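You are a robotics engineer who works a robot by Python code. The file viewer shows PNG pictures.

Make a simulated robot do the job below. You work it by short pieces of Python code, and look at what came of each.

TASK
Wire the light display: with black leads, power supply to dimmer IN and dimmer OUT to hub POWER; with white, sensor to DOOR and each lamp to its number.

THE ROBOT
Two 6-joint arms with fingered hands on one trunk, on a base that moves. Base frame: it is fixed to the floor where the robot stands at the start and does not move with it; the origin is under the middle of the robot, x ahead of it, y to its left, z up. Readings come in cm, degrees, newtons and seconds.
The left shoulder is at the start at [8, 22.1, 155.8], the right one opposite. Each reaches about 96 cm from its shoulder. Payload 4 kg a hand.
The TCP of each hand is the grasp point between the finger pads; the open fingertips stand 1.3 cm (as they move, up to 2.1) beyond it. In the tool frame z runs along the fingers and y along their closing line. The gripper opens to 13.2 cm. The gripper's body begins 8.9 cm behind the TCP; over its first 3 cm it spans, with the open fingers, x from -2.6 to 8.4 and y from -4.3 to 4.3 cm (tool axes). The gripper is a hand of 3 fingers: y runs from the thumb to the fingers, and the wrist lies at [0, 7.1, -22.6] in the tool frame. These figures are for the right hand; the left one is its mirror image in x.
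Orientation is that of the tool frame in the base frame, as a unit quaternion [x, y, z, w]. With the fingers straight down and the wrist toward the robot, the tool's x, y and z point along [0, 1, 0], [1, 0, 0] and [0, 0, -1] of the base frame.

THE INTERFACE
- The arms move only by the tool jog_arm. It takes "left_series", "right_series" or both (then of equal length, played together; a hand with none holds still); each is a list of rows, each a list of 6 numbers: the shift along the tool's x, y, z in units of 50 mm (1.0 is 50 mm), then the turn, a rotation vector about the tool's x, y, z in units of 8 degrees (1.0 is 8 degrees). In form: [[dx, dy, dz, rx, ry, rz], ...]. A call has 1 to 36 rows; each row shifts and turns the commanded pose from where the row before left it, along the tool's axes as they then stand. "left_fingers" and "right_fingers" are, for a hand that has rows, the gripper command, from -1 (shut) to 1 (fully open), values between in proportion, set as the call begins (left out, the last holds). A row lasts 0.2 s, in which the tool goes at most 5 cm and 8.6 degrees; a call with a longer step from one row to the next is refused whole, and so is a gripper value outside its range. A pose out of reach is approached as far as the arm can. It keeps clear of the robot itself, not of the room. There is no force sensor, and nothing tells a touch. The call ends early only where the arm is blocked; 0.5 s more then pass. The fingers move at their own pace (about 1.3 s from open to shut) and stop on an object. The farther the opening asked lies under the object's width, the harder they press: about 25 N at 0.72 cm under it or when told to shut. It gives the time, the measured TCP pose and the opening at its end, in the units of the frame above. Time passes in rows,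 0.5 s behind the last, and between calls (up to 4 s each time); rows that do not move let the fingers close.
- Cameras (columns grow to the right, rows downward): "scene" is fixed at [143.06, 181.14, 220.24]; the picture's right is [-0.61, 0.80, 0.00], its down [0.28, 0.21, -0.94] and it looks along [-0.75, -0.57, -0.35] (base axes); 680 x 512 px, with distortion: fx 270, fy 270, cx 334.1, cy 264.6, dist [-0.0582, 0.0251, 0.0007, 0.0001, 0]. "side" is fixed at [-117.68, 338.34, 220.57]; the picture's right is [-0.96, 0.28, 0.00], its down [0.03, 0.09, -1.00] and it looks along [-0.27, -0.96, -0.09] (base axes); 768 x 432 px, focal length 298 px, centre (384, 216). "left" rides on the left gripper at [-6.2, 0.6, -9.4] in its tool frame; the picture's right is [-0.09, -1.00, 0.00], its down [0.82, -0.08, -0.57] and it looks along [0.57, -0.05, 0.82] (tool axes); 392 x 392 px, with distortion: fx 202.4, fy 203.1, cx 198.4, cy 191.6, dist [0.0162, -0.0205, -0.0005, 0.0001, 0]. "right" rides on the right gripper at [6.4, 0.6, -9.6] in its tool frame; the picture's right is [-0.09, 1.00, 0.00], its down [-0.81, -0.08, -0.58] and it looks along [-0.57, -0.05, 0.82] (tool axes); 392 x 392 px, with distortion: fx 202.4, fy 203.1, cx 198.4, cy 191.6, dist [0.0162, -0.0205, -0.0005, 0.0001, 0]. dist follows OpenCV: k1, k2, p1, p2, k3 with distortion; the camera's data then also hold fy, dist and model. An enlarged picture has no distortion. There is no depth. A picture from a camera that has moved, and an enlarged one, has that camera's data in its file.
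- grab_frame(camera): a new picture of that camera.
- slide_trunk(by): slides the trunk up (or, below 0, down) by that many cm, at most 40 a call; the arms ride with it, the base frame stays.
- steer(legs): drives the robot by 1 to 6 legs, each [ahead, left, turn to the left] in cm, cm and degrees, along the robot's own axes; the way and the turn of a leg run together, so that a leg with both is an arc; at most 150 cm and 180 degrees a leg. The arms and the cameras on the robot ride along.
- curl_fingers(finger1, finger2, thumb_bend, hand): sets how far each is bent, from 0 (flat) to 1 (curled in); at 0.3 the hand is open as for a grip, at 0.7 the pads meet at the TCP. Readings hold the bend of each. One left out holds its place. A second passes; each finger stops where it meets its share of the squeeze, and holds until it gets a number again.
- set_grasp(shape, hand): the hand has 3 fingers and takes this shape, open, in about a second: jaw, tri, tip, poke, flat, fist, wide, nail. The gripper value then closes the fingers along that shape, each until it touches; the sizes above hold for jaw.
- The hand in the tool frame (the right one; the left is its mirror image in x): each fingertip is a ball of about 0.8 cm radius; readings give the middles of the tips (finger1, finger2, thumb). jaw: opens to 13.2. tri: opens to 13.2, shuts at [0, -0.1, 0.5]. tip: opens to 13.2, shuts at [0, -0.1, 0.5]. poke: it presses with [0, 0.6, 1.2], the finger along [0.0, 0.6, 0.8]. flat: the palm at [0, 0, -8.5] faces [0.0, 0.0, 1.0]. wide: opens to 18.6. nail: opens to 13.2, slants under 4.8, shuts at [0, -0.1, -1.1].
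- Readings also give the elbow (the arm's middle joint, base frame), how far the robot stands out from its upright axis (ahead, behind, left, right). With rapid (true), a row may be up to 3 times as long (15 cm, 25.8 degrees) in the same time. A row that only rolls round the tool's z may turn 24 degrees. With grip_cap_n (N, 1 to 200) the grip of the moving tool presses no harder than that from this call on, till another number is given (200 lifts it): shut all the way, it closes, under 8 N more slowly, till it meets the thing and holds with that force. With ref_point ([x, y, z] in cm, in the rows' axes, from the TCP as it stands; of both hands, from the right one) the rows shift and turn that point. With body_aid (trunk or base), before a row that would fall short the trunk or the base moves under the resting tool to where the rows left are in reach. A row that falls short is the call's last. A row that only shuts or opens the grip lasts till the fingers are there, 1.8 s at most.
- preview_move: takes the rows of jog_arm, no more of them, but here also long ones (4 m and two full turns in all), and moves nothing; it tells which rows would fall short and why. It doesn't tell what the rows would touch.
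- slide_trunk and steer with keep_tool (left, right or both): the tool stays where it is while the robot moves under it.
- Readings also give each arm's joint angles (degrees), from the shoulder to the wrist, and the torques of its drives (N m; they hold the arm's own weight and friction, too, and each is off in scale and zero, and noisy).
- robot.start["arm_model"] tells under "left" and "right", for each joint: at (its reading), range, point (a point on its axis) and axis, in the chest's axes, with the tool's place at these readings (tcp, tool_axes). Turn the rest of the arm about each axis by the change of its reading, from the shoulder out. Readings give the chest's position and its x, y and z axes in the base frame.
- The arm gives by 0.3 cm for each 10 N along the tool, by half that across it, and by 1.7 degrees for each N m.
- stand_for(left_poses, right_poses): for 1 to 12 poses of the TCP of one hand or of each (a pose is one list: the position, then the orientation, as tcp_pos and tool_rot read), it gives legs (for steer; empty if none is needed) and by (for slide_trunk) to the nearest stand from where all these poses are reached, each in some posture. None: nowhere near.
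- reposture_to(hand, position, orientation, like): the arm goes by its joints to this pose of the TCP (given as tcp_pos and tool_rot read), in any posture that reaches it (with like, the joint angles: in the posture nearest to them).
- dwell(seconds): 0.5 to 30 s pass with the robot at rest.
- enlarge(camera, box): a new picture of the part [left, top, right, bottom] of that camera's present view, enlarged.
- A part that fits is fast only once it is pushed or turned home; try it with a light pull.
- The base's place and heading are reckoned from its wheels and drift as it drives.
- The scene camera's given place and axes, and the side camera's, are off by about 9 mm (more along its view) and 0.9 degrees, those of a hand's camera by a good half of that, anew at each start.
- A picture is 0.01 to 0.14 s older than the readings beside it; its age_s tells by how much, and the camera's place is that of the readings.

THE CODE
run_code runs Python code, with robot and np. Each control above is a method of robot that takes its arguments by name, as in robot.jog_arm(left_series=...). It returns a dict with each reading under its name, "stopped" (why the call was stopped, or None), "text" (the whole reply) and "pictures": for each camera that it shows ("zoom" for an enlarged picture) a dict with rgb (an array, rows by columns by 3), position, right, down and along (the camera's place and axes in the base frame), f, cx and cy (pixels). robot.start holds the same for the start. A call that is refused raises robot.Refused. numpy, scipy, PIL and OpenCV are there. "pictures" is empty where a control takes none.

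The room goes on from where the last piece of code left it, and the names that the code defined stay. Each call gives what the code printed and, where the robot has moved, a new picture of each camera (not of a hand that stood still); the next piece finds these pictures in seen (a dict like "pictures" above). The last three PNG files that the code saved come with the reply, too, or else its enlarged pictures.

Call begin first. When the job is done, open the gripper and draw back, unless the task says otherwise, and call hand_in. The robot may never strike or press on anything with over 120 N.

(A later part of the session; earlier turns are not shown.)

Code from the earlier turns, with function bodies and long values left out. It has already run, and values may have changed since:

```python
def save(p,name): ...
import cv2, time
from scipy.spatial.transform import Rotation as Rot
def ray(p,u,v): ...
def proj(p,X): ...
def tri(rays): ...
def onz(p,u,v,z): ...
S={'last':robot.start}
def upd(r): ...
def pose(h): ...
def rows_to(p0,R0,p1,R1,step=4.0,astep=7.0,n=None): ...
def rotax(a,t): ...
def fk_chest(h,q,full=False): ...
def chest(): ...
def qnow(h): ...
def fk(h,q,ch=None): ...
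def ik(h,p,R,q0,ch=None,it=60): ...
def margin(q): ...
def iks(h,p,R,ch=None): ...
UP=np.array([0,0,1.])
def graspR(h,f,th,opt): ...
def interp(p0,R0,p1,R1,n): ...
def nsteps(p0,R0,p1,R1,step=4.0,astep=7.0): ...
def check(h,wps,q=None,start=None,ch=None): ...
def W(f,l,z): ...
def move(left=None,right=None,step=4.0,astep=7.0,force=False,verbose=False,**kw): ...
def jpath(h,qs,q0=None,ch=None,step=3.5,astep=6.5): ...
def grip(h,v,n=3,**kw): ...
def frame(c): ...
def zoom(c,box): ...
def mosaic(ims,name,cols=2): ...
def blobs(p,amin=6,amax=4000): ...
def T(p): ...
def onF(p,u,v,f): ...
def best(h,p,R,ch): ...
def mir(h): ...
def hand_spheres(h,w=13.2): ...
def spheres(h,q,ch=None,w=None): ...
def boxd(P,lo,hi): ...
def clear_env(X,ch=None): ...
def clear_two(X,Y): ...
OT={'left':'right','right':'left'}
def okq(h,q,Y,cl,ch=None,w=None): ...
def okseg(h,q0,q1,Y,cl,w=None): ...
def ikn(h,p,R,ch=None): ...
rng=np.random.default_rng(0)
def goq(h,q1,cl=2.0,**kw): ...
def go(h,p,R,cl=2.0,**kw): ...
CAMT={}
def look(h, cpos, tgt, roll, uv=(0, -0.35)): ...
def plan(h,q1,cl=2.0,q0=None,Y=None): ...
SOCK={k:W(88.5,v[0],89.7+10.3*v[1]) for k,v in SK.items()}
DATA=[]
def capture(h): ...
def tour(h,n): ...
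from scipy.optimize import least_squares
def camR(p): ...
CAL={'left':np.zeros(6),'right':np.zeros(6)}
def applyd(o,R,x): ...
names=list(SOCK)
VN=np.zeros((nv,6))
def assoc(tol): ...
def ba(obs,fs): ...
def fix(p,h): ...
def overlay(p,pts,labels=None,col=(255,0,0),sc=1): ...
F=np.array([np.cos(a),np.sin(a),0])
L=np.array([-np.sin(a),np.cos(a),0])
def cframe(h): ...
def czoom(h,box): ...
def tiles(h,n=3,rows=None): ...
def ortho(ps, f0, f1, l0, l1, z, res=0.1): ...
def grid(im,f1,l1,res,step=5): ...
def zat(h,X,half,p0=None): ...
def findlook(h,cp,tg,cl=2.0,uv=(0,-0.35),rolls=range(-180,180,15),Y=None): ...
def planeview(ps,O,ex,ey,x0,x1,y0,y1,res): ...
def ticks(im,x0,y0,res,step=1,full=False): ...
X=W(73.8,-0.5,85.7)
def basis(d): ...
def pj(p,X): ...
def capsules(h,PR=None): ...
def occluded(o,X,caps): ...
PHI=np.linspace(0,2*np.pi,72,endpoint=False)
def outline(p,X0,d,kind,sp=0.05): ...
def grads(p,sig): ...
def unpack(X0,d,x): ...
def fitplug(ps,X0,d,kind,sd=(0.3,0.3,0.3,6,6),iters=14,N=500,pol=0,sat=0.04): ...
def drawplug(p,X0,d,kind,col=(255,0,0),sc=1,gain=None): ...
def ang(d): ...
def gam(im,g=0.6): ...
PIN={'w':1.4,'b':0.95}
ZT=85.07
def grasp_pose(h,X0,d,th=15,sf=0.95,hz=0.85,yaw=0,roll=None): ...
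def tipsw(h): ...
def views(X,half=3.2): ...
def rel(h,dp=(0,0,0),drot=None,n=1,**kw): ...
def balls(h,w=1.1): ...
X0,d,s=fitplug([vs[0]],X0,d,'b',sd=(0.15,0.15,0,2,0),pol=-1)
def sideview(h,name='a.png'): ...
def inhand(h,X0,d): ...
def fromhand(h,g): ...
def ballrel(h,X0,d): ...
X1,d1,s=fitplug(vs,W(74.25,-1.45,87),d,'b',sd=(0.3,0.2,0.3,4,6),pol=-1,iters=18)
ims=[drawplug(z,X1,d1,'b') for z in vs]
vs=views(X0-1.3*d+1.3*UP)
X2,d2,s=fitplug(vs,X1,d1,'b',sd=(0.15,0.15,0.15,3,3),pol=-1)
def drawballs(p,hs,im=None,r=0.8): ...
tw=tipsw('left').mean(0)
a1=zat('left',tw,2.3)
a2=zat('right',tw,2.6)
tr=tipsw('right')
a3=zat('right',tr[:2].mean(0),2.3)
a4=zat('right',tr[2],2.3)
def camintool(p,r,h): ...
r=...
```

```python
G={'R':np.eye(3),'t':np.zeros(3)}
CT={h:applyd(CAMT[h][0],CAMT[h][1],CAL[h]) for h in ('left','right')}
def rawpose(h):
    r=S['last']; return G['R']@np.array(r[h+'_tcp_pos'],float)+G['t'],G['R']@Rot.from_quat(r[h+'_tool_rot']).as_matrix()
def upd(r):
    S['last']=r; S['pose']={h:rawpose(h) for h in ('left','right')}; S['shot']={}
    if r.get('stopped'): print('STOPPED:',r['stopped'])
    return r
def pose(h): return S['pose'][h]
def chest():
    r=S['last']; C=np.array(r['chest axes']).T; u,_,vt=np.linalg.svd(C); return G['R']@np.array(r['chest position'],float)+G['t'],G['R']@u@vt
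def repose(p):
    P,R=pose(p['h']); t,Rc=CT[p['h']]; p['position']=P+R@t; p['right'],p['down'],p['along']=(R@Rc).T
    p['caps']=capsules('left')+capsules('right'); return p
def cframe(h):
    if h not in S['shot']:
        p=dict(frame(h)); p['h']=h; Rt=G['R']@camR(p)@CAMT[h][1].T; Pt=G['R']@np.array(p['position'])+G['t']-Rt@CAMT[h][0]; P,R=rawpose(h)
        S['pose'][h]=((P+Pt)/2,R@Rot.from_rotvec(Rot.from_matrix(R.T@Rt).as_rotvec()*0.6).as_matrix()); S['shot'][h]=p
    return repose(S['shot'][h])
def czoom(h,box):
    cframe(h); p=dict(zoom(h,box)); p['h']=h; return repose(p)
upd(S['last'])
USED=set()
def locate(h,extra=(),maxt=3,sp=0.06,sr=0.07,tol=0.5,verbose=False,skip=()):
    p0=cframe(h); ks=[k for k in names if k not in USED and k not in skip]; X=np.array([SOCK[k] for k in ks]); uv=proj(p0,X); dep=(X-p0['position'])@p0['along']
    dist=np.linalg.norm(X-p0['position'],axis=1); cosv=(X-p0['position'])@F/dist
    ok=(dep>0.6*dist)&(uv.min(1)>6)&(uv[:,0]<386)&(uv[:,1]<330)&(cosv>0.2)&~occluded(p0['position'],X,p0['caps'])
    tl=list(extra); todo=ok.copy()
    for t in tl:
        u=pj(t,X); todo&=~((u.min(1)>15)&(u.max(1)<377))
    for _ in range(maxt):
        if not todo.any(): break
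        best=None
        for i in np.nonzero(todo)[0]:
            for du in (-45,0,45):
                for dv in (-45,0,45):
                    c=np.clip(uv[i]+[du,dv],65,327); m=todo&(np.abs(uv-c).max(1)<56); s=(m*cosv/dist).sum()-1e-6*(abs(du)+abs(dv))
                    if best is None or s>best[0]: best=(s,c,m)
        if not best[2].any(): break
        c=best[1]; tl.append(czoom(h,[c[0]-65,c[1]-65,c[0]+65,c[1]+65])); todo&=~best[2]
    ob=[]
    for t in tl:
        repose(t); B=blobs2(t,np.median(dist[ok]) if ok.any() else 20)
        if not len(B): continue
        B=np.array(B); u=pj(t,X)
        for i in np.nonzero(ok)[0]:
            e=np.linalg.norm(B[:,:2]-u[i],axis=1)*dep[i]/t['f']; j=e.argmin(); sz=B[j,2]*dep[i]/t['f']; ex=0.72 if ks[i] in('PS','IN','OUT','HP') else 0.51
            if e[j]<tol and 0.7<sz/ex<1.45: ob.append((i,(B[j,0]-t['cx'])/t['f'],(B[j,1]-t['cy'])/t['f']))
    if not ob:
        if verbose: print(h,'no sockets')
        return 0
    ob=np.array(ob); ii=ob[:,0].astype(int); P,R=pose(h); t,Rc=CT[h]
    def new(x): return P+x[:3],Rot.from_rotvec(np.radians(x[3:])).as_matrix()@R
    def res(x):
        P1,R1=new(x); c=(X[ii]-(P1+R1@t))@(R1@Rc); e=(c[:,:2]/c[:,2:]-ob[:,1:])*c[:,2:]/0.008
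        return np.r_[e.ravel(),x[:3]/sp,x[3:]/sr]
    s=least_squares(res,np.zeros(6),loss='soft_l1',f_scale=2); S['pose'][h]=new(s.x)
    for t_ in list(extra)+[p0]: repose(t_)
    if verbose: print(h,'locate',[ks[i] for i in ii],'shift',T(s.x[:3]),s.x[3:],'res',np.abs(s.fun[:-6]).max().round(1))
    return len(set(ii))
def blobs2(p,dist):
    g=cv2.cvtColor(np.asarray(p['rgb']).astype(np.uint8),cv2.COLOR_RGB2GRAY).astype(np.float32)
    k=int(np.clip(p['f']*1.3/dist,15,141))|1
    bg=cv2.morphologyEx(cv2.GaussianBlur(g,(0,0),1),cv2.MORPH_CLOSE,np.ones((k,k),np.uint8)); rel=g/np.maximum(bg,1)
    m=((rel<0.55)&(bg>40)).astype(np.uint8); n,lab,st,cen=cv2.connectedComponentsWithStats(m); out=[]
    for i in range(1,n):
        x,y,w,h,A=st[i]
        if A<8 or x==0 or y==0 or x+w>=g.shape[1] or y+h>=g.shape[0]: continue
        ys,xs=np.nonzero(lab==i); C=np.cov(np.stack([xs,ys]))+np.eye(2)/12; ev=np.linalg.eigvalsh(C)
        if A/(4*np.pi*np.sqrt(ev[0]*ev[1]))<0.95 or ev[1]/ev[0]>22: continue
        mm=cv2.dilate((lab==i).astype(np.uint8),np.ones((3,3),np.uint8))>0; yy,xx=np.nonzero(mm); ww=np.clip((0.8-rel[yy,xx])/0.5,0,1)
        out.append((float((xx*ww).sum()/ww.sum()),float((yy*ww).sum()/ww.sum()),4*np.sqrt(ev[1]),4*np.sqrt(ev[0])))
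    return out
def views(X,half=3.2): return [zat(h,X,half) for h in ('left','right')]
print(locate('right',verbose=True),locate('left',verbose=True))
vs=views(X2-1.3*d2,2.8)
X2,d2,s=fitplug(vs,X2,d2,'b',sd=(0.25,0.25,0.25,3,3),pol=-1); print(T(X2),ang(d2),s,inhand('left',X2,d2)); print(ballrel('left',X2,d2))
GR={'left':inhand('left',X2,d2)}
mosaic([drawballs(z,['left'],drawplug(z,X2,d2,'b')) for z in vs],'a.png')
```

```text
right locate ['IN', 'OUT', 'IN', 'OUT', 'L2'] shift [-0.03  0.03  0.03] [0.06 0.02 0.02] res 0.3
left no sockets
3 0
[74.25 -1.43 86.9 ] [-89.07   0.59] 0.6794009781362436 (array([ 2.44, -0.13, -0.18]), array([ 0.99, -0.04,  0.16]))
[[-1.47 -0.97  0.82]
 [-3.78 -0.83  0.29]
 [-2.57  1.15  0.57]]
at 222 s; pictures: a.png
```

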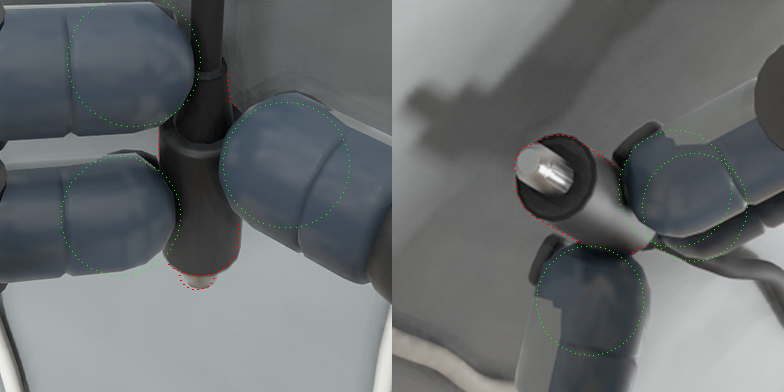

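```python
def align(a,b):
    a=a/np.linalg.norm(a); b=b/np.linalg.norm(b); c=np.cross(a,b); s=np.linalg.norm(c)
    return np.eye(3) if s<1e-9 else rotax(c,np.arctan2(s,a@b))
def ins_pose(h,key,kind,gap,roll=0,g=None):
    g=g or GR[h]; R0=rotax(F,np.radians(roll))@graspR(h,F,11,'A'); R=align(R0@g[1],F)@R0
    return SOCK[key]-F*(PIN[kind]+gap)-R@g[0],R
def seesok(h,p,R,X,caps):
    o=p+R@CT[h][0]; return not occluded(o,np.atleast_2d(X),caps+capsules(h,(p,R))).any()
def plan_obs(o,X,Y,caps=(),cl=2.5,n=150,fr=(70,84),dl=(17,30),zr=(95,106),want=1):
    t=T(X); sg=1 if o=='left' else -1; out=[]; q0=qnow(o)
    for k in range(n):
        cp=W(rng.uniform(*fr),t[1]+sg*rng.uniform(*dl),max(rng.uniform(*zr),t[2]+rng.uniform(0,4))); roll=180+rng.uniform(-75,75); uv=(rng.uniform(-0.25,0.25),rng.uniform(-0.5,0.2))
        p,R=look(o,cp,X,roll,uv); q,e=ik(o,p,R,q0)
        if e>0.05 or q[4]>0 or margin(q)<0: q=ikn(o,p,R)
        if q is None or margin(q)<5 or q[4]>-15 or not okq(o,q,Y,cl) or not seesok(o,p,R,X,list(caps)): continue
        v=X-cp; D=np.linalg.norm(v); out.append((abs(v@F)/D*30+abs(v[2])/D*20+D*0.4+np.abs(q-q0).max()*0.04,p,R,q,T(cp)))
    return sorted(out,key=lambda x:x[0])
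pi,Ri=ins_pose('left','IN','b',2.5); P,R=pose('left')
wp=[(P+3*UP,R),(W(79,2.5,90),Ri),(pi,Ri)]; print(check('left',wp))
qi=ikn('left',*ins_pose('left','IN','b',-0.9)); Y=spheres('left',qi); print(qi)
c=plan_obs('right',SOCK['IN']-1.0*F,Y); print(len(c),[x[4] for x in c[:3]])
go('right',c[0][1],c[0][2],1.5)
print(clear_two(spheres('right',qnow('right')),spheres('left',ikn('left',pi,Ri))))
r=move(left=wp,step=1.5,astep=4); print(r['left_width'],r['left_fingertips'])
def measure(h,kind,half=2.6,sd=(0.15,0.15,0.15,2,2),verbose=True,both=True):
    X,d=fromhand(h,GR[h]); hs=[h,OT[h]] if both else [h]
    vs=[zat(k,X+0.2*d,half) for k in hs]
    for k,z in zip(hs,vs): locate(k,[z],maxt=2,verbose=verbose)
    for z in vs: repose(z)
    X,d=fromhand(h,GR[h]); X,d,s=fitplug(vs,X,d,kind,sd=sd,pol=-1 if kind=='b' else 0)
    return X,d,s,vs
X,d,s,vs=measure('left','b'); print(T(X),ang(d),s,inhand('left',X,d),GR['left'])
mosaic([drawplug(z,X,d,'b') for z in vs],'a.png')
```

```text
{'margin': -109.4, 'jump': np.float64(9.8), 'err': np.float64(0.0), 'q5': np.float64(54.6), 'q': array([ -3.5,  16.6,  68.1, -41.1, -80.4, 281.4])}
[ -3.15  23.06  58.52 -41.5  -77.8  -76.71]
8 [array([ 72.76, -25.94,  97.99]), array([ 70.83, -23.6 ,  98.4 ]), array([ 73.2 , -27.4 , 103.86])]
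10.547416931512497
Traceback (most recent call last):
  File "code44", line 25, in <module>
    r=move(left=wp,step=1.5,astep=4); print(r['left_width'],r['left_fingertips'])
  File "code7", line 9, in move
    if not force and (c['margin']<0.5 or c['err']>0.1 or c['jump']>45): raise RuntimeError(f'{h} path bad {c}')
                                                                        ^^^^^^^^^^^^^^^^^^^^^^^^^^^^^^^^^^^^^^^
RuntimeError: left path bad {'margin': -109.4, 'jump': np.float64(9.8), 'err': np.float64(0.0), 'q5': np.float64(54.6), 'q': array([ -3.5,  16.7,  67.9, -41.1, -80.3, 281.4])}
at 225 s; pictures: scene, right, side
```

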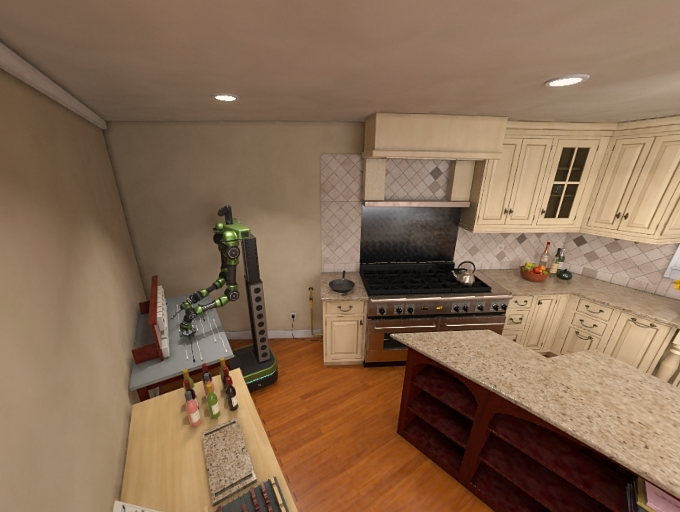

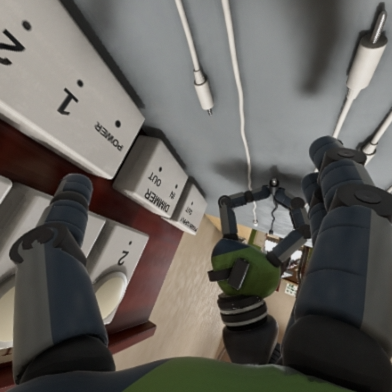

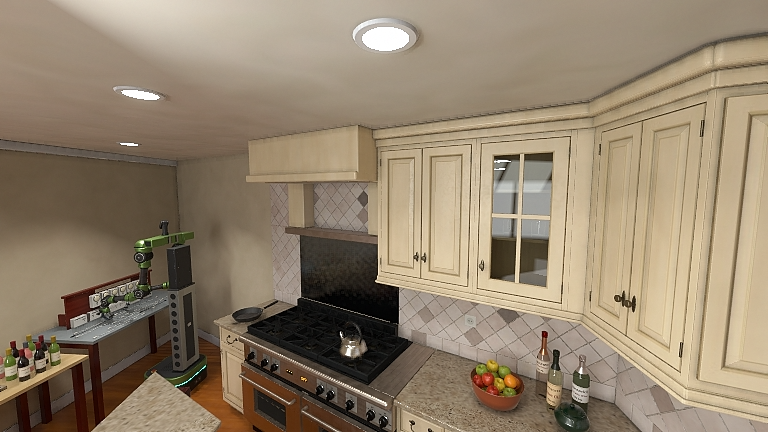

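```python
r=rel('left',-1.15*UP,n=3); r=grip('left',-0.66); r=rel('left',7*UP,n=3)
Cb=np.stack([F,L,UP],1)
def turn_ok(h,pg,Rg,R1,ch,lift=5):
    q=ikn(h,pg,Rg,ch)
    if q is None or q[2]<15: return None
    c=check(h,[(pg+8*UP,Rg),(pg+lift*UP,Rg),(pg+lift*UP,R1)],q=q,start=(pg,Rg),ch=ch)
    if c['err']>0.1 or c['q5']<12: return None
    return int(min(margin(q),c['margin']))
def standmap(h,X0,d,keys,fbs=(23,),lbs=range(-48,1,8),czs=(158,152,146)):
    pg,Rg=grasp_pose(h,X0,d,th=7); R1=graspR(h,F,7,'A')
    for fb in fbs:
        for cz in czs:
            s=''
            for lb in lbs:
                ch=(W(fb,lb,cz),Cb); m=turn_ok(h,pg,Rg,R1,ch); ins=[]
                for k in keys:
                    q=ikn(h,SOCK[k]-2.4*F-1.1*UP,R1,ch); ins.append(int(margin(q)) if q is not None and q[2]>15 else None)
                s+=' %d:%s/%s'%(lb,m if m is not None else '-',','.join('-' if i is None else str(i) for i in ins))
            print(h,fb,cz,s)
standmap('left',W(74.2,-1.4,85.66),-L,['IN','PS'],fbs=(23,16))
standmap('left',W(75,32,85.66),L,['PS'],fbs=(23,16))
```

```text
left 23 158  -48:-89/-,- -40:-96/-,- -32:-104/24,- -24:-113/26,24 -16:-3/-,26 -8:12/-,13 0:20/-,-
left 23 152  -48:-81/32,- -40:-89/45,31 -32:-97/41,44 -24:-106/35,41 -16:-2/31,36 -8:11/29,31 0:10/-,29
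left 23 146  -48:-75/46,33 -40:-83/39,47 -32:-91/32,39 -24:-99/27,33 -16:-1/22,27 -8:5/19,22 0:2/19,19
left 16 158  -48:-/-,- -40:-101/-,- -32:-108/-,- -24:-115/-,- -16:-5/-,- -8:9/-,- 0:10/-,-
left 16 152  -48:-87/-,- -40:-93/-,- -32:-100/-,- -24:-107/-,- -16:-3/-,- -8:8/-,- 0:18/-,-
left 16 146  -48:-81/-,- -40:-87/28,- -32:-93/36,27 -24:-101/35,36 -16:-2/31,36 -8:8/-,32 0:9/-,-
left 23 158  -48:-/- -40:-/- -32:-/- -24:-/24 -16:-/26 -8:1/13 0:-2/-
left 23 152  -48:-/- -40:-/31 -32:-/44 -24:-/41 -16:-4/36 -8:-9/31 0:-12/29
left 23 146  -48:-/33 -40:-/47 -32:-/39 -24:-7/33 -16:-13/27 -8:-18/22 0:-22/19
left 16 158  -48:-/- -40:-/- -32:-/- -24:-/- -16:-/- -8:-/- 0:-/-
left 16 152  -48:-/- -40:-/- -32:-/- -24:-/- -16:-/- -8:-/- 0:-5/-
left 16 146  -48:-/- -40:-/- -32:-/27 -24:-/36 -16:-6/36 -8:-12/32 0:-16/-
at 229 s; pictures: scene, left, side
```

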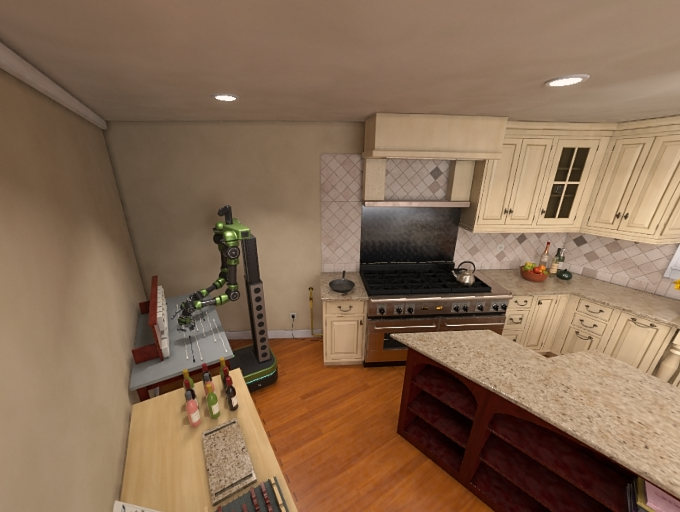

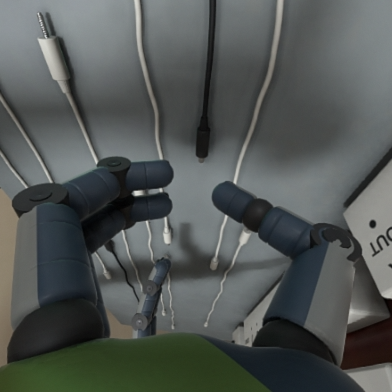

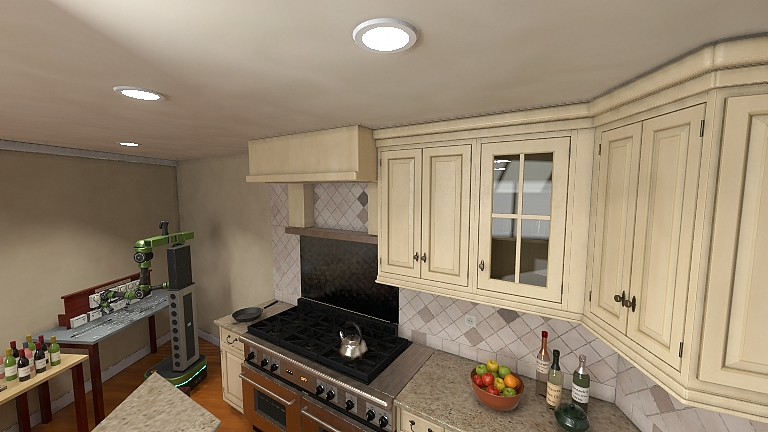

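```python
PF=89.28
REFV=[]
for i,d_ in enumerate(DATA):
    o,R=applyd(*applyd(d_['o'],d_['R'],CAL[d_['h']]),VN[i]); r_=d_['r']; h=d_['h']
    keep=S['last']; S['last']=r_; caps=capsules(h,(np.array(r_[h+'_tcp_pos']),Rot.from_quat(r_[h+'_tool_rot']).as_matrix())); S['last']=keep
    for t in d_['tiles']:
        t=dict(t); t['position']=o; t['right'],t['down'],t['along']=R.T; t['caps']=[(a_,b_,r*1.25) for a_,b_,r in caps]; REFV.append(t)
RES=0.025
def facepatch(p,l,z,hl,hz):
    ls=l-np.arange(-hl,hl+1e-6,RES); zs=z-np.arange(-hz,hz+1e-6,RES); ZZ,LL=np.meshgrid(zs,ls,indexing='ij')
    uv=pj(p,PF*F+LL[...,None]*L+ZZ[...,None]*UP).astype(np.float32)
    if 'gray' not in p: p['gray']=np.log(np.asarray(p['rgb']).astype(np.float32).mean(2)+30)
    return cv2.remap(p['gray'],uv[...,0],uv[...,1],cv2.INTER_LINEAR,borderMode=cv2.BORDER_REPLICATE)
def corners(l,z,hl,hz): return np.array([W(PF,l+a_*hl,z+b_*hz) for a_ in(-1,0,1) for b_ in(-1,0,1)])
def inside(p,X,m=2):
    uv=pj(p,X); return (uv.min()>m) and (uv.max()<391-m) and np.all((X-p['position'])@p['along']>1) and not occluded(p['position'],X,p['caps']).any()
LM=[]
for k in names:
    l,z=T(SOCK[k])[1:]
    if k[0]=='L': LM.append((k+'t',l,z+1.95,1.0,1.2))
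    elif k in('HP','HD'): LM.append((k+'t',l,z+1.75,1.9,0.7))
    elif k[0]=='H': LM.append((k+'t',l,z+2.0,1.0,1.2))
    else: LM.append((k+'t',l,z+1.75,1.5,0.8))
LM+=[('hub',-31.08,89.58+4.15,1.9,0.7),('dim1',1.2,93.6,1.8,0.8),('dim2',-2.4,93.6,1.8,0.8),('ps1',16.3,93.6,2,0.7),('ps2',10.5,93.6,2,0.7),('se1',-61,93.6,1.8,0.6),('se2',-65,93.6,2,0.6)]
TPL={}
for nm,l,z,hl,hz in LM:
    X=corners(l,z,hl,hz); c=[]
    for p in REFV:
        if inside(p,X):
            v=X[4]-p['position']; D=np.linalg.norm(v); c.append(((v@F)/D/(v@p['along']),facepatch(p,l,z,hl,hz)))
    c=[x[1] for x in sorted(c,key=lambda x:-x[0])[:6]]
    if not c: print('none',nm); continue
    c=[(x-x.mean())/x.std() for x in c]; m=np.median(c,0); c=[x for x in c if np.corrcoef(x.ravel(),m.ravel())[0,1]>0.9]
    TPL[nm]=(l,z,hl,hz,np.mean(c,0).astype(np.float32))
mosaic([np.repeat(np.clip(v[4]*50+170,0,255)[...,None],3,2) for v in TPL.values()],'a.png',7)
```

```text
at 229 s; pictures: a.png
```

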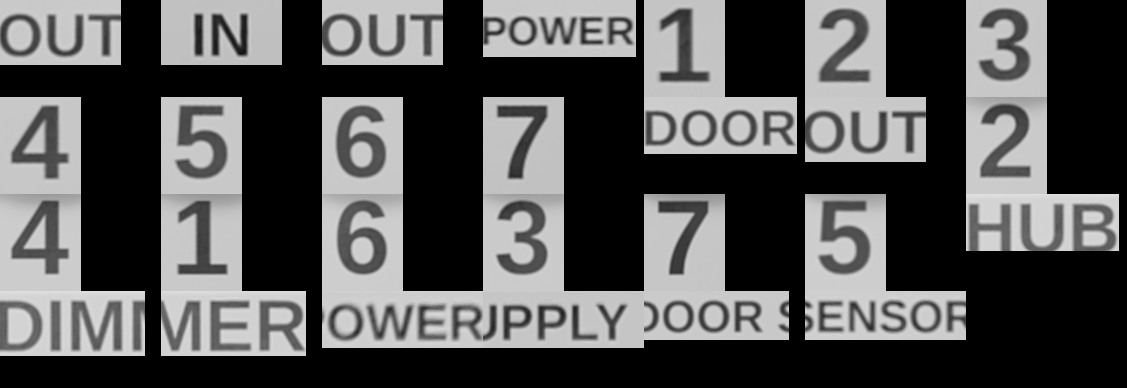

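```python
def match(p,nm,sr):
    l,z,hl,hz,tp=TPL[nm]; sr=round(sr/RES)*RES
    im=facepatch(p,l,z,hl+sr,hz+sr); M=cv2.matchTemplate(im,tp,cv2.TM_CCOEFF_NORMED); _,mx,_,(x,y)=cv2.minMaxLoc(M)
    if x in(0,M.shape[1]-1) or y in(0,M.shape[0]-1): return None,mx
    dx=0.5*(M[y,x-1]-M[y,x+1])/(M[y,x-1]-2*mx+M[y,x+1]); dy=0.5*(M[y-1,x]-M[y+1,x])/(M[y-1,x]-2*mx+M[y+1,x])
    u=pj(p,W(PF,l+sr-(x+dx)*RES,z+sr-(y+dy)*RES)); return ((u[0]-p['cx'])/p['f'],(u[1]-p['cy'])/p['f']),mx
def locate(h,extra=(),maxt=2,sp=0.05,sr=0.06,tol=0.4,verbose=False,skip=(),hb=65):
    p0=cframe(h); o=p0['position']; items=[]
    for k in names:
        if k not in USED and k not in skip: items.append((k,SOCK[k],corners(*T(SOCK[k])[1:],0.4,0.4)))
    for nm,(l,z,hl,hz,_) in TPL.items(): items.append((nm,W(PF,l,z),corners(l,z,hl,hz)))
    vis=[]
    for nm,X,Cn in items:
        v=X-o; D=np.linalg.norm(v)
        if v@p0['along']<0.6*D or v@F<0.2*D: continue
        uv=proj(p0,Cn)
        if uv.min()<2 or uv[:,0].max()>390 or uv[:,1].max()>(335 if h=='left' else 355) or occluded(o,Cn,p0['caps']).any(): continue
        vis.append((nm,X,Cn,uv.min(0),uv.max(0),(v@F)/D/D,D))
    tl=[repose(t) for t in extra]; todo=[v for v in vis if not any(inside(t,v[2]) for t in tl)]
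    for _ in range(maxt):
        if not todo: break
        best=None
        for v in todo:
            for du in (-0.5,0,0.5):
                for dv in (-0.5,0,0.5):
                    c=np.clip((v[3]+v[4])/2+np.array([du,dv])*hb,hb,392-hb); m=[x for x in todo if (x[3]>c-hb+2).all() and (x[4]<c+hb-2).all()]; s=sum(x[5] for x in m)-1e-6*(abs(du)+abs(dv))
                    if best is None or s>best[0]: best=(s,c,m)
        if not best[2]: break
        c=best[1]; tl.append(czoom(h,[c[0]-hb,c[1]-hb,c[0]+hb,c[1]+hb])); got={x[0] for x in best[2]}; todo=[x for x in todo if x[0] not in got]
    ob=[]
    for t in tl:
        B=None
        for nm,X,Cn,_,_,_,D in vis:
            if not inside(t,Cn): continue
            if nm in TPL:
                xy,mx=match(t,nm,tol*1.5)
                if xy is not None and mx>(0.8 if tol<0.8 else 0.7): ob.append((nm,X,xy))
            else:
                if B is None: B=np.array(blobs2(t,D))
                if not len(B): continue
                dep=(X-o)@p0['along']; e=np.linalg.norm(B[:,:2]-pj(t,X),axis=1)*dep/t['f']; j=e.argmin(); sz=B[j,2]*dep/t['f']; ex=0.72 if nm in('PS','IN','OUT','HP') else 0.51
                if e[j]<tol and 0.75<sz/ex<1.4: ob.append((nm,X,((B[j,0]-t['cx'])/t['f'],(B[j,1]-t['cy'])/t['f'])))
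    if not ob:
        if verbose: print(h,'no landmarks')
        return 0
    XX=np.array([x[1] for x in ob]); xy=np.array([x[2] for x in ob]); P,R=pose(h); t,Rc=CT[h]
    def new(x): return P+x[:3],Rot.from_rotvec(np.radians(x[3:])).as_matrix()@R
    def res(x):
        P1,R1=new(x); c=(XX-(P1+R1@t))@(R1@Rc); e=(c[:,:2]/c[:,2:]-xy)*c[:,2:]/0.01
        return np.r_[e.ravel(),x[:3]/sp,x[3:]/sr]
    s=least_squares(res,np.zeros(6),loss='soft_l1',f_scale=2); S['pose'][h]=new(s.x)
    for t_ in list(extra)+[p0]: repose(t_)
    S['locres']=float(np.median(np.abs(s.fun[:-6])))
    if verbose: print(h,'locate',sorted({x[0] for x in ob}),'shift',T(s.x[:3]),s.x[3:],'res',np.abs(s.fun[:-6]).max().round(1))
    return len({x[0] for x in ob})
def reloc(h,verbose=True,maxt=3):
    cframe(h); P,R=pose(h)
    n=locate(h,maxt=maxt,sp=np.array([1,1,0.05]),sr=np.array([0.06,0.06,0.6]),tol=1.4,verbose=verbose,hb=80)
    if n<3 or S['locres']>3: print('reloc poor',h,n); S['pose'][h]=(P,R); return False
    P1,R1=pose(h); dR=rotax(UP,Rot.from_matrix(R1@R.T).as_rotvec()[2]); dt=P1-dR@P; dt[2]=0
    G['R']=dR@G['R']; G['t']=dR@G['t']+dt; o=OT[h]; S['pose'][o]=(dR@S['pose'][o][0]+dt,dR@S['pose'][o][1]); return True
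def stand():
    c,C=chest(); return T(c),np.degrees(np.arctan2(C[:,0]@L,C[:,0]@F))
def drive(fb,lb,hd=0,**kw):
    c,C=chest(); dv=W(fb,lb,0)-c; x=C[:,0]*[1,1,0]; y=C[:,1]*[1,1,0]; dh=hd-stand()[1]
    legs=[[float(dv@x),float(dv@y),0.]]+([[0.,0.,float(dh)]] if abs(dh)>1.5 else [])
    r=upd(robot.steer(legs=legs,**kw)); print('stand',stand()); return r
def trunk(cz,**kw):
    dz=cz-chest()[0][2]
    if abs(dz)>0.5: return upd(robot.slide_trunk(by=float(dz),**kw))
print(locate('right',verbose=True)); print(T(pose('right')[0]),T(pose('left')[0]))
rel('right',3*UP-2*F,n=2)
drive(24,-7)
reloc('right'); print(G); locate('right',verbose=True); print(stand())
```

```text
right locate ['H1', 'H1t', 'HP', 'HPt', 'IN', 'INt', 'OUT', 'OUTt', 'PSt', 'dim1', 'dim2', 'ps1', 'ps2'] shift [-0.11  0.07 -0.05] [-0.04 -0.03  0.03] res 1.8
13
[ 77.36 -15.76  94.53] [74.14  0.78 92.02]
stand (array([ 23.89,  -6.55, 153.  ]), np.float64(-0.8140539966373984))
right locate ['IN', 'INt', 'OUT', 'OUTt', 'PS', 'PSt', 'dim1', 'dim2', 'ps1', 'ps2'] shift [-0.   -0.09 -0.03] [-0.04 -0.03 -0.18] res 1.2
{'R': array([[ 1.,  0.,  0.],
       [-0.,  1.,  0.],
       [ 0.,  0.,  1.]]), 't': array([0.05, 0.15, 0.  ])}
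right locate ['IN', 'INt', 'OUT', 'OUTt', 'PS', 'PSt', 'dim1', 'dim2', 'ps1', 'ps2'] shift [ 0.    0.   -0.02] [-0.02 -0.04 -0.02] res 1.3
(array([ 23.87,  -6.47, 153.  ]), np.float64(-0.9967056940863498))
at 232 s; pictures: scene, right, left, side, 491_zoom.png, 492_zoom.png, 493_zoom.png
```

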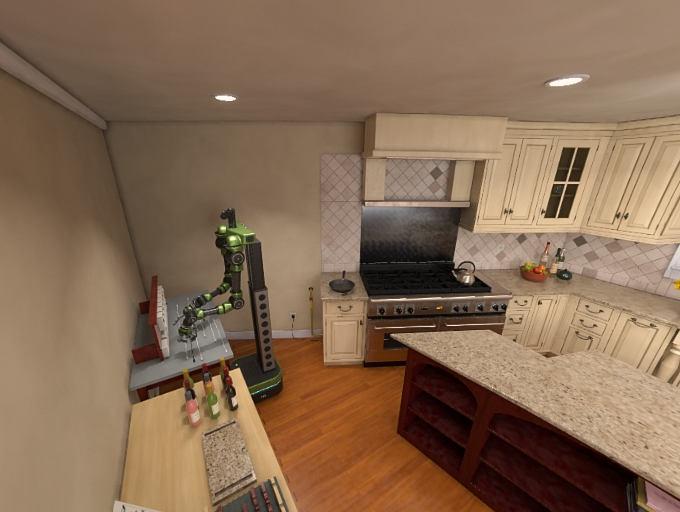

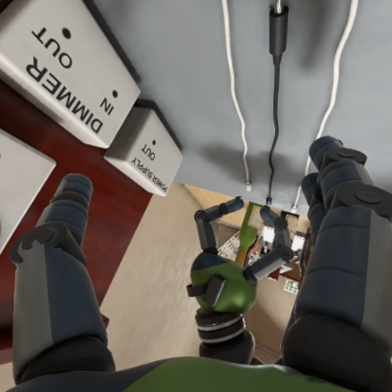

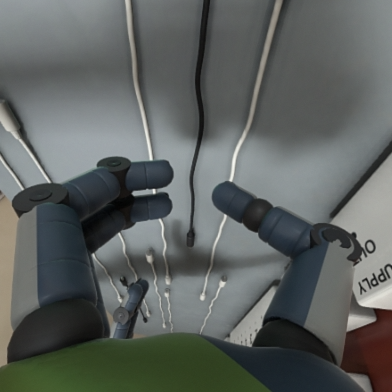

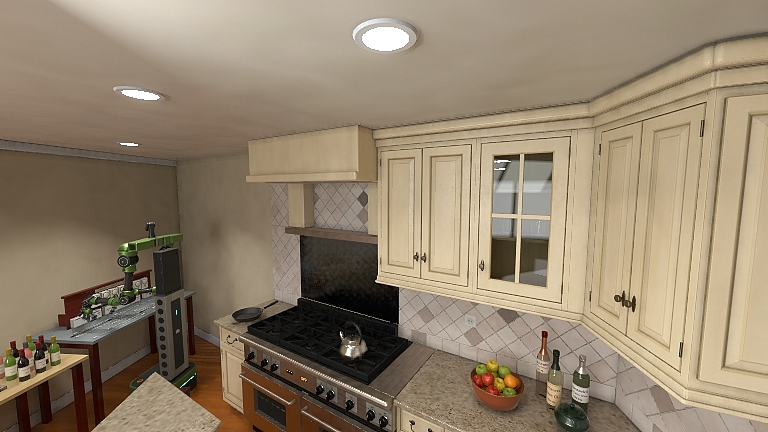

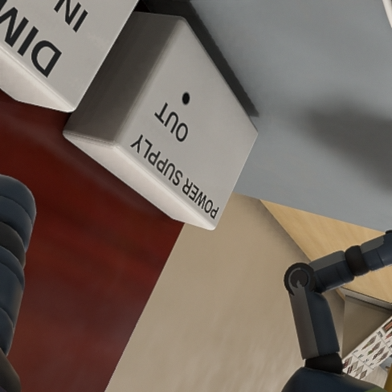

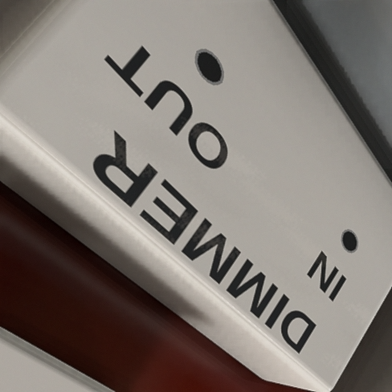

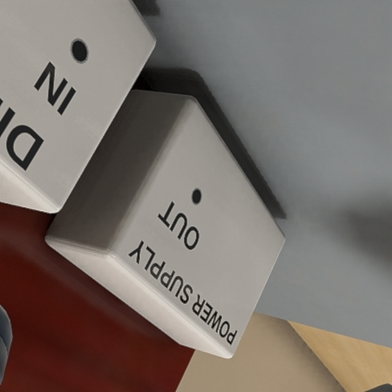

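```python
ZA=ZT+0.6
def fit_table(h,X0,d,kind,sd=(0.3,0.3,0,4,0),half=3.0,loc=False):
    z=zat(h,X0-1.1*d,half)
    if loc: locate(h,[z],maxt=1)
    X0=np.array(X0,float); X0[2]=ZA; d=np.array([d[0],d[1],0.]); 
    X0,d,s=fitplug([z],X0,d,kind,sd=sd,pol=-1 if kind=='b' else 1); return X0,d,s,z
def shape(h,w=2.0):
    if S['last'][h+'_shape']!='nail': upd(robot.set_grasp(shape='nail',hand=h))
    if abs(S['last'][h+'_width']-w)>0.2: grip(h,w/6.6-1+0.005)
PK={}
def approach(h,X0,d,kind,th=7,sf=1.1,w=2.0,sd=(0.5,0.5,0,6,0)):
    pg,Rg=grasp_pose(h,X0,d,th,sf,1.0); shape(h,w)
    go(h,pg+6*UP+2*d,Rg,0.8)
    X0,d,s,z=fit_table(h,X0,d,kind,sd,3.4,True); print('above',T(X0),ang(d),round(s,2))
    PK.update(h=h,X0=X0,d=d,kind=kind,th=th,sf=sf); return drawplug(z,X0,d,kind)
def descend(press=0.3):
    h,X0,d,kind,th,sf=[PK[k] for k in('h','X0','d','kind','th','sf')]
    pg,Rg=grasp_pose(h,X0,d,th,sf,1.0)
    move(**{h:[(pg+2.5*UP,Rg),(pg+0.5*UP,Rg)]},step=1.5)
    X1,d1,s,z=fit_table(h,X0,d,kind,(0.15,0.1,0,1.5,0),2.6)
    # lateral from the close view, along from both
    e=X1-X0; X0=X1-0.6*d*(e@d); d=(d+d1)/np.linalg.norm(d+d1); print('low',T(X1),ang(d1),round(s,2))
    pg,Rg=grasp_pose(h,X0,d,th,sf,1.0)
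    move(**{h:[(pg+0.3*UP,Rg),(pg-press*UP,Rg)]},step=0.4)
    cframe(h); zmin=tipsw(h)[1:,2].mean(); P,R=pose(h); S['pose'][h]=(P+UP*(ZT+0.93-zmin)*0.7,R)
    X1,d1,s,z=fit_table(h,X0,d,kind,(0.15,0.1,0,1.5,0),2.6); b=ballrel(h,X1,d1)
    print('contact: zmin %.2f'%(zmin-ZT),'s',-b[:,0],'lat',b[:,1],'yaw',(ang(d1)-ang(d))[0].round(1),round(s,2))
    PK.update(X0=X1,d=d1,g=inhand(h,X1,d1)); return drawplug(z,X1,d1,kind)
def closelift(cap=8,lift=2.4):
    h,kind=PK['h'],PK['kind']
    r=grip(h,-1,n=4,grip_cap_n=cap); w0=r[h+'_width']
    r=rel(h,lift*UP,n=int(lift/0.5)); print('width',w0,r[h+'_width'],r[h+'_fingertips'])
    GR[h]=PK['g']
def inhand_fit(h,kind,both=True,sd=(0.2,0.15,0.2,3,3),half=2.8):
    X,d,s,vs=measure(h,kind,half=half,sd=sd,verbose=False,both=both); GR[h]=inhand(h,X,d)
    print('inhand',GR[h][0],GR[h][1],round(s,2),'balls',ballrel(h,X,d).ravel()); return [drawplug(z,X,d,kind) for z in vs]
def measure(h,kind,half=2.6,sd=(0.15,0.15,0.15,2,2),verbose=False,both=True):
    cframe(h); X,d=fromhand(h,GR[h]); hs=[h,OT[h]] if both else [h]
    vs=[zat(k,X-0.3*d,half) for k in hs]
    for k,z in zip(hs,vs): locate(k,[z],maxt=2,verbose=verbose)
    for z in vs: repose(z)
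    X,d=fromhand(h,GR[h]); X,d,s=fitplug(vs,X,d,kind,sd=sd,pol=-1 if kind=='b' else 0)
    return X,d,s,vs
trunk(152)
X0=W(74.25,-1.43,ZA); d=-L
pg,Rg=grasp_pose('left',X0,d,7,1.1,1.0)
Y=np.vstack([spheres('left',ikn('left',*ins_pose('left','IN','b',-0.9))),spheres('left',ikn('left',pg+2*d,Rg))])
c=plan_obs('right',SOCK['IN']-5*F-2*UP,Y,n=250,fr=(72,86)); print(len(c),[x[4] for x in c[:3]])
go('right',c[0][1],c[0][2],1.0)
i1=approach('left',X0,d,'b'); print(qnow('left'))
i2=descend()
mosaic([i1,i2],'a.png')
```

```text
21 [array([ 81.51, -23.29, 100.55]), array([ 72.46, -26.25,  98.4 ]), array([ 74.68, -26.06, 100.17])]
above [74.15 -1.35 85.67] [-89.21   0.  ] 0.65
[ -19.6    1.8   93.    -8.1  -59.9 -154.6]
low [74.18 -1.36 85.67] [-89.42   0.  ] 0.54
contact: zmin 0.92 s [1.09 3.45 2.32] lat [-1.63 -1.73  2.02] yaw -0.4 0.55
at 261 s; pictures: scene, right, left, side, a.png
```

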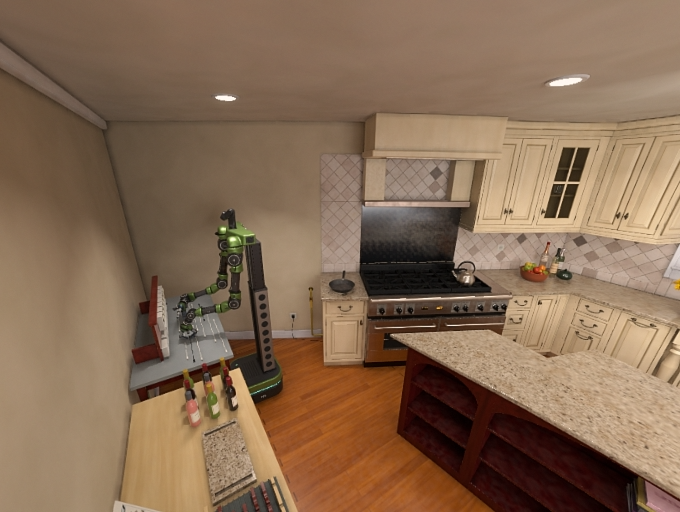

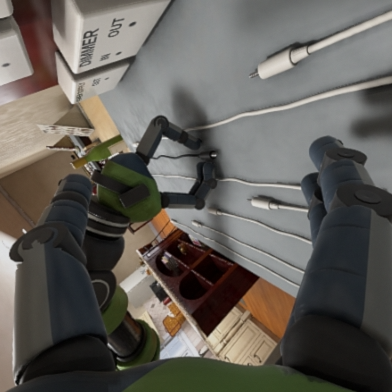

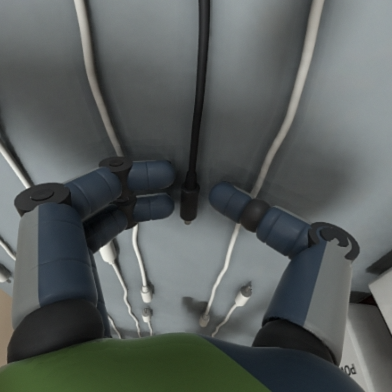

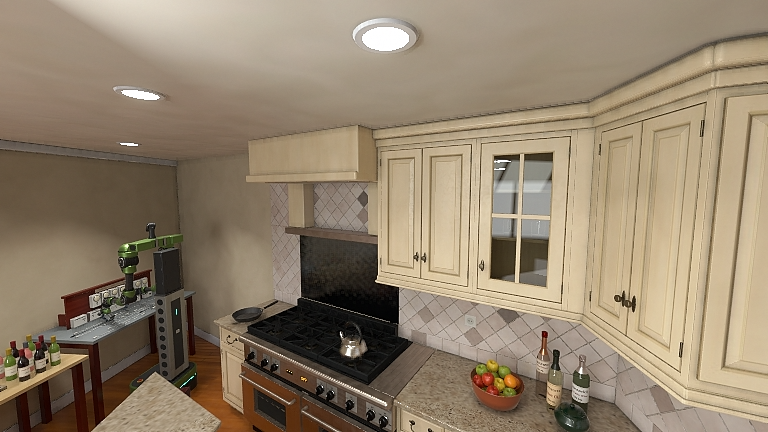

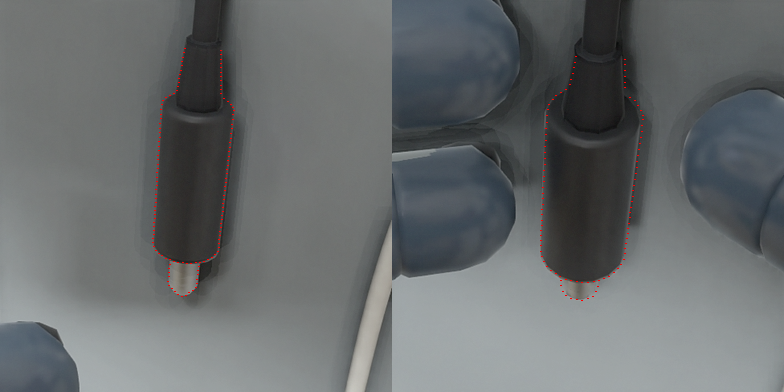

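```python
closelift(8)
ims=inhand_fit('left','b'); mosaic(ims,'a.png')
```

```text
width 0.62 0.51 [[-1.16, 0.95, -1.08], [1.19, 1.09, -1.08], [-0.09, -1.14, -1.34]]
inhand [ 2.23 -0.12 -0.55] [ 0.99 -0.04  0.1 ] 0.6 balls [-1.14 -1.13  0.52 -3.47 -0.92  0.28 -2.35  1.15  0.47]
at 265 s; pictures: scene, left, side, a.png
```

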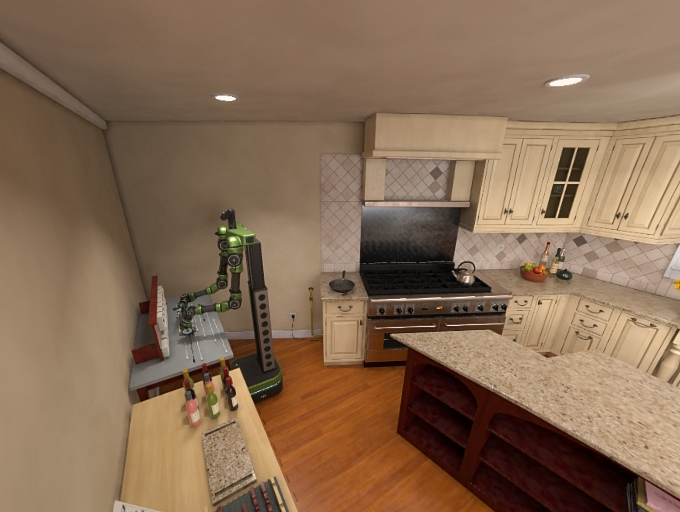

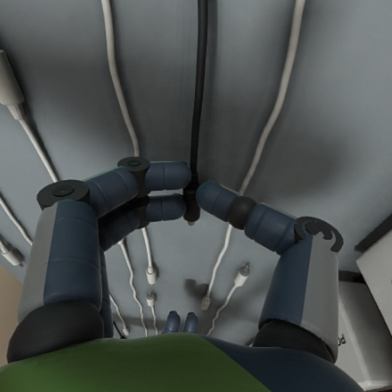

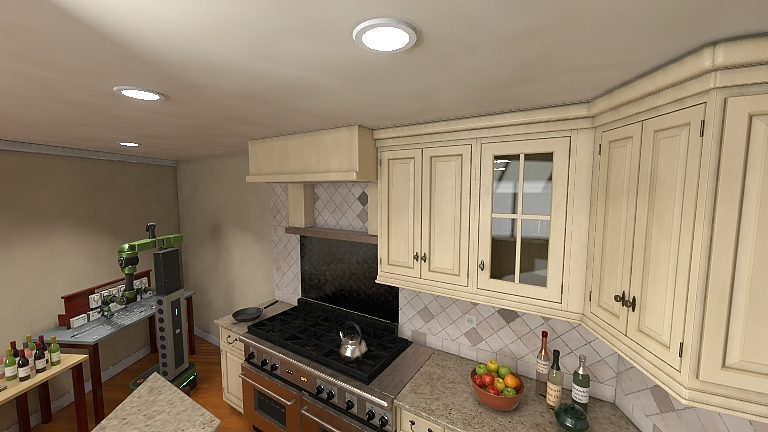

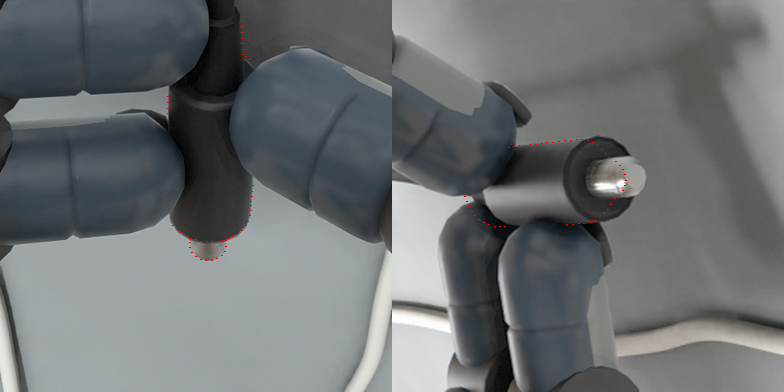

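```python
fitplug1=fitplug
def fitplug(ps,X0,d,kind,sd=(0.3,0.3,0.3,6,6),pol=0,multi=None,**kw):
    if len(ps)==1 or sd[2]==0:
        res=[fitplug1(ps,X0,d,kind,sd=sd,pol=pol,**kw) for _ in range(2)]
        return max(res,key=lambda r:r[2])
    X0=np.array(X0,float); Xa,da,_=fitplug1(ps[:1],X0,d,kind,sd=np.array(sd)*[0.7,1,0.7,1,0.3],pol=pol,iters=8)
    v=Xa-ps[0]['position']; v/=np.linalg.norm(v); Xa=Xa-v*((Xa-X0)@v); w=max(sd[0],sd[2])*2.2
    res=[fitplug1(ps,Xa+v*t,da,kind,sd=(0.07,0.06,0.07,sd[3]*0.5,sd[4]),pol=pol,iters=10,N=300) for t in np.linspace(-w,w,7)]
    res.append(fitplug1(ps,X0,d,kind,sd=sd,pol=pol))
    b=max(res,key=lambda r:r[2]); S['alts']=res
    return fitplug1(ps,b[0],b[1],kind,sd=(0.025,0.025,0.025,0.7,1),pol=pol,iters=12)
t=time.time()
ims=inhand_fit('left','b'); mosaic(ims,'a.png'); print(time.time()-t)
for a_ in S['alts']: print(T(a_[0]),ang(a_[1]),round(a_[2],3))
```

```text
inhand [ 2.44 -0.12 -0.38] [ 1.   -0.04  0.08] 0.64 balls [-1.35 -1.1   0.69 -3.68 -0.88  0.48 -2.55  1.19  0.66]
9.298581600189209
[74.4  -1.3  88.02] [-86.37   2.78] 0.602
[74.4  -1.28 88.04] [-86.54   1.09] 0.599
[74.4  -1.3  88.02] [-86.44   2.75] 0.602
[74.4  -1.3  88.02] [-86.44   2.75] 0.602
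[74.36 -1.53 87.85] [-86.73   2.21] 0.641
[74.36 -1.53 87.85] [-86.73   2.24] 0.641
[74.36 -1.53 87.85] [-86.73   2.2 ] 0.641
[74.36 -1.53 87.85] [-86.73   2.2 ] 0.641
at 268 s; pictures: a.png
```

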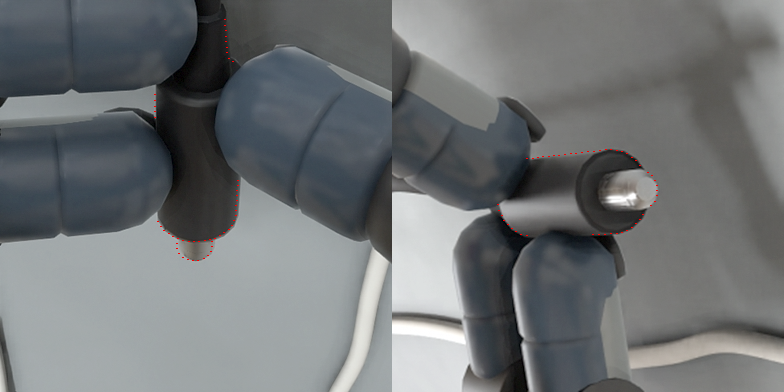

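```python
def ins_pose(h,key,kind,gap,roll=0,g=None):
    g=g or GR[h]; R0=rotax(F,np.radians(roll))@graspR(h,F,7,'A'); R=align(R0@g[1],F)@R0
    return SOCK[key]-F*(PIN[kind]+gap)-R@g[0],R
def err(key,kind,X,d):
    tip=T(X+PIN[kind]*d)-T(SOCK[key]); return tip,ang(d)
pi,Ri=ins_pose('left','IN','b',2.0); P,R=pose('left')
wp=[(P+1.5*UP,R),(W(79,2.5,89.5),Ri),(pi,Ri)]; print(check('left',wp))
r=move(left=wp,step=1.5,astep=5); print(r['left_width'],r['left_fingertips'])
X,d,s,vs=measure('left','b',verbose=True); print(err('IN','b',X,d),s,inhand('left',X,d),GR['left'],ballrel('left',X,d).ravel())
mosaic([drawplug(z,X,d,'b') for z in vs],'a.png')
```

```text
{'margin': 15.4, 'jump': np.float64(9.0), 'err': np.float64(0.0), 'q5': np.float64(55.3), 'q': array([-20.8,  27.3,  53.4, -38.8, -91.8, -66.3])}
0.08 [[-1.14, 0.54, -1.28], [1.16, 0.89, -0.96], [-0.02, -1.01, -1.23]]
left locate ['IN', 'INt', 'dim1'] shift [-0.02 -0.03 -0.  ] [-0.  0. -0.] res 0.4
right locate ['INt', 'OUT', 'OUTt', 'PSt', 'dim1', 'dim2', 'ps2'] shift [-0.06 -0.05 -0.09] [-0.04  0.    0.16] res 4.3
(array([-2.13,  0.38,  0.29]), array([ 2.15, 14.72])) 0.5545132253274646 (array([ 2.39, -0.31, -0.55]), array([ 0.98, -0.08, -0.18])) (array([ 2.44, -0.12, -0.38]), array([ 1.  , -0.04,  0.08])) [-1.22 -1.1   0.65 -3.4  -0.56  1.36 -2.19  0.89  1.07]
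at 273 s; pictures: scene, left, side, a.png
```

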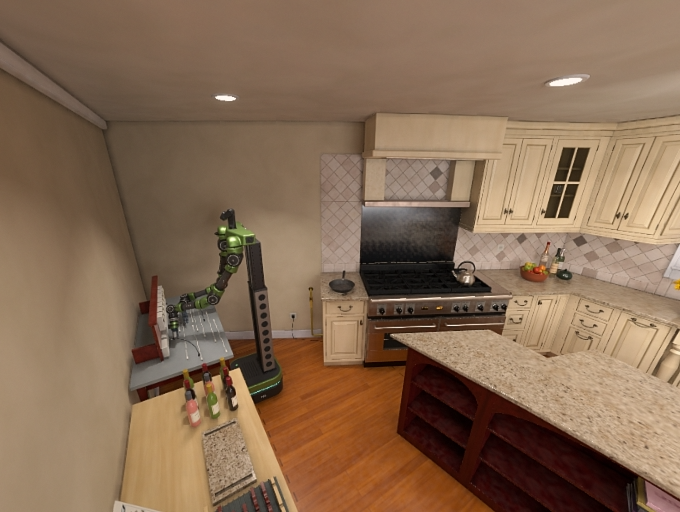

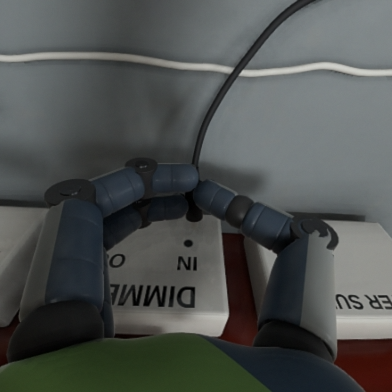

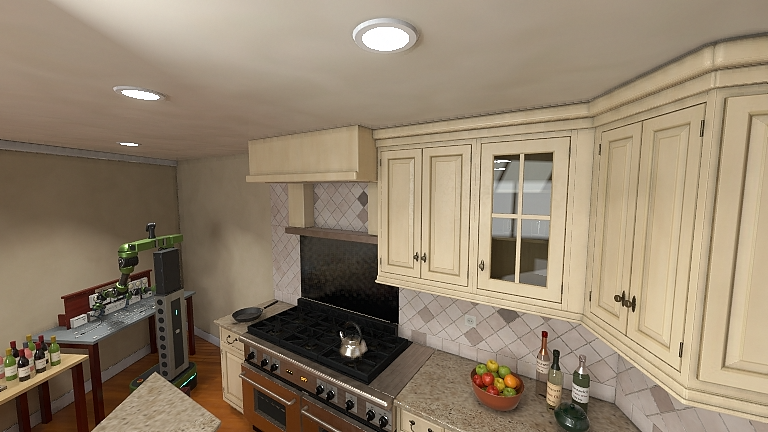

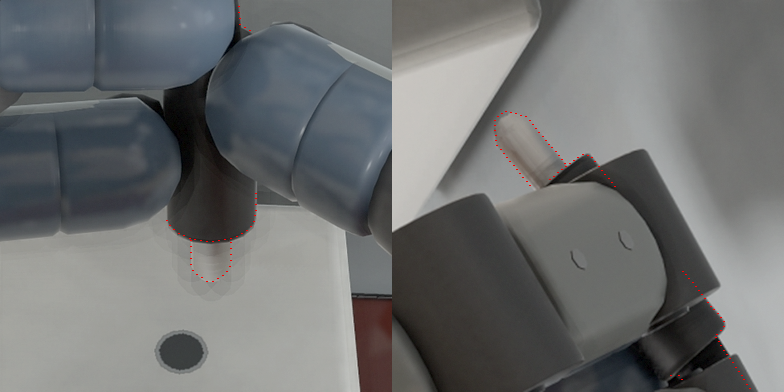

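```python
GR['left']=inhand('left',X,d)
P,R=pose('left')
tw=tipsw('left'); dz=ZT+1.75-tw[:,2].min()
r=move(left=[(P-2.0*F,R),(P-2.0*F+dz*UP,R)],step=1.0)
print(r['left_width'],T(tipsw('left')))
vs=views(fromhand('left',GR['left'])[0]-1.5*F,4)
r=grip('left',-0.6); r=rel('left',7*UP-3*F,n=4)
z=zat('left',W(83,2.7,ZA),5)
mosaic(vs+[z],'a.png',3)
```

```text
0.0 [[82.98  1.43 87.  ]
 [80.73  2.21 87.04]
 [81.94  3.42 87.1 ]]
at 278 s; pictures: scene, left, side, a.png
```

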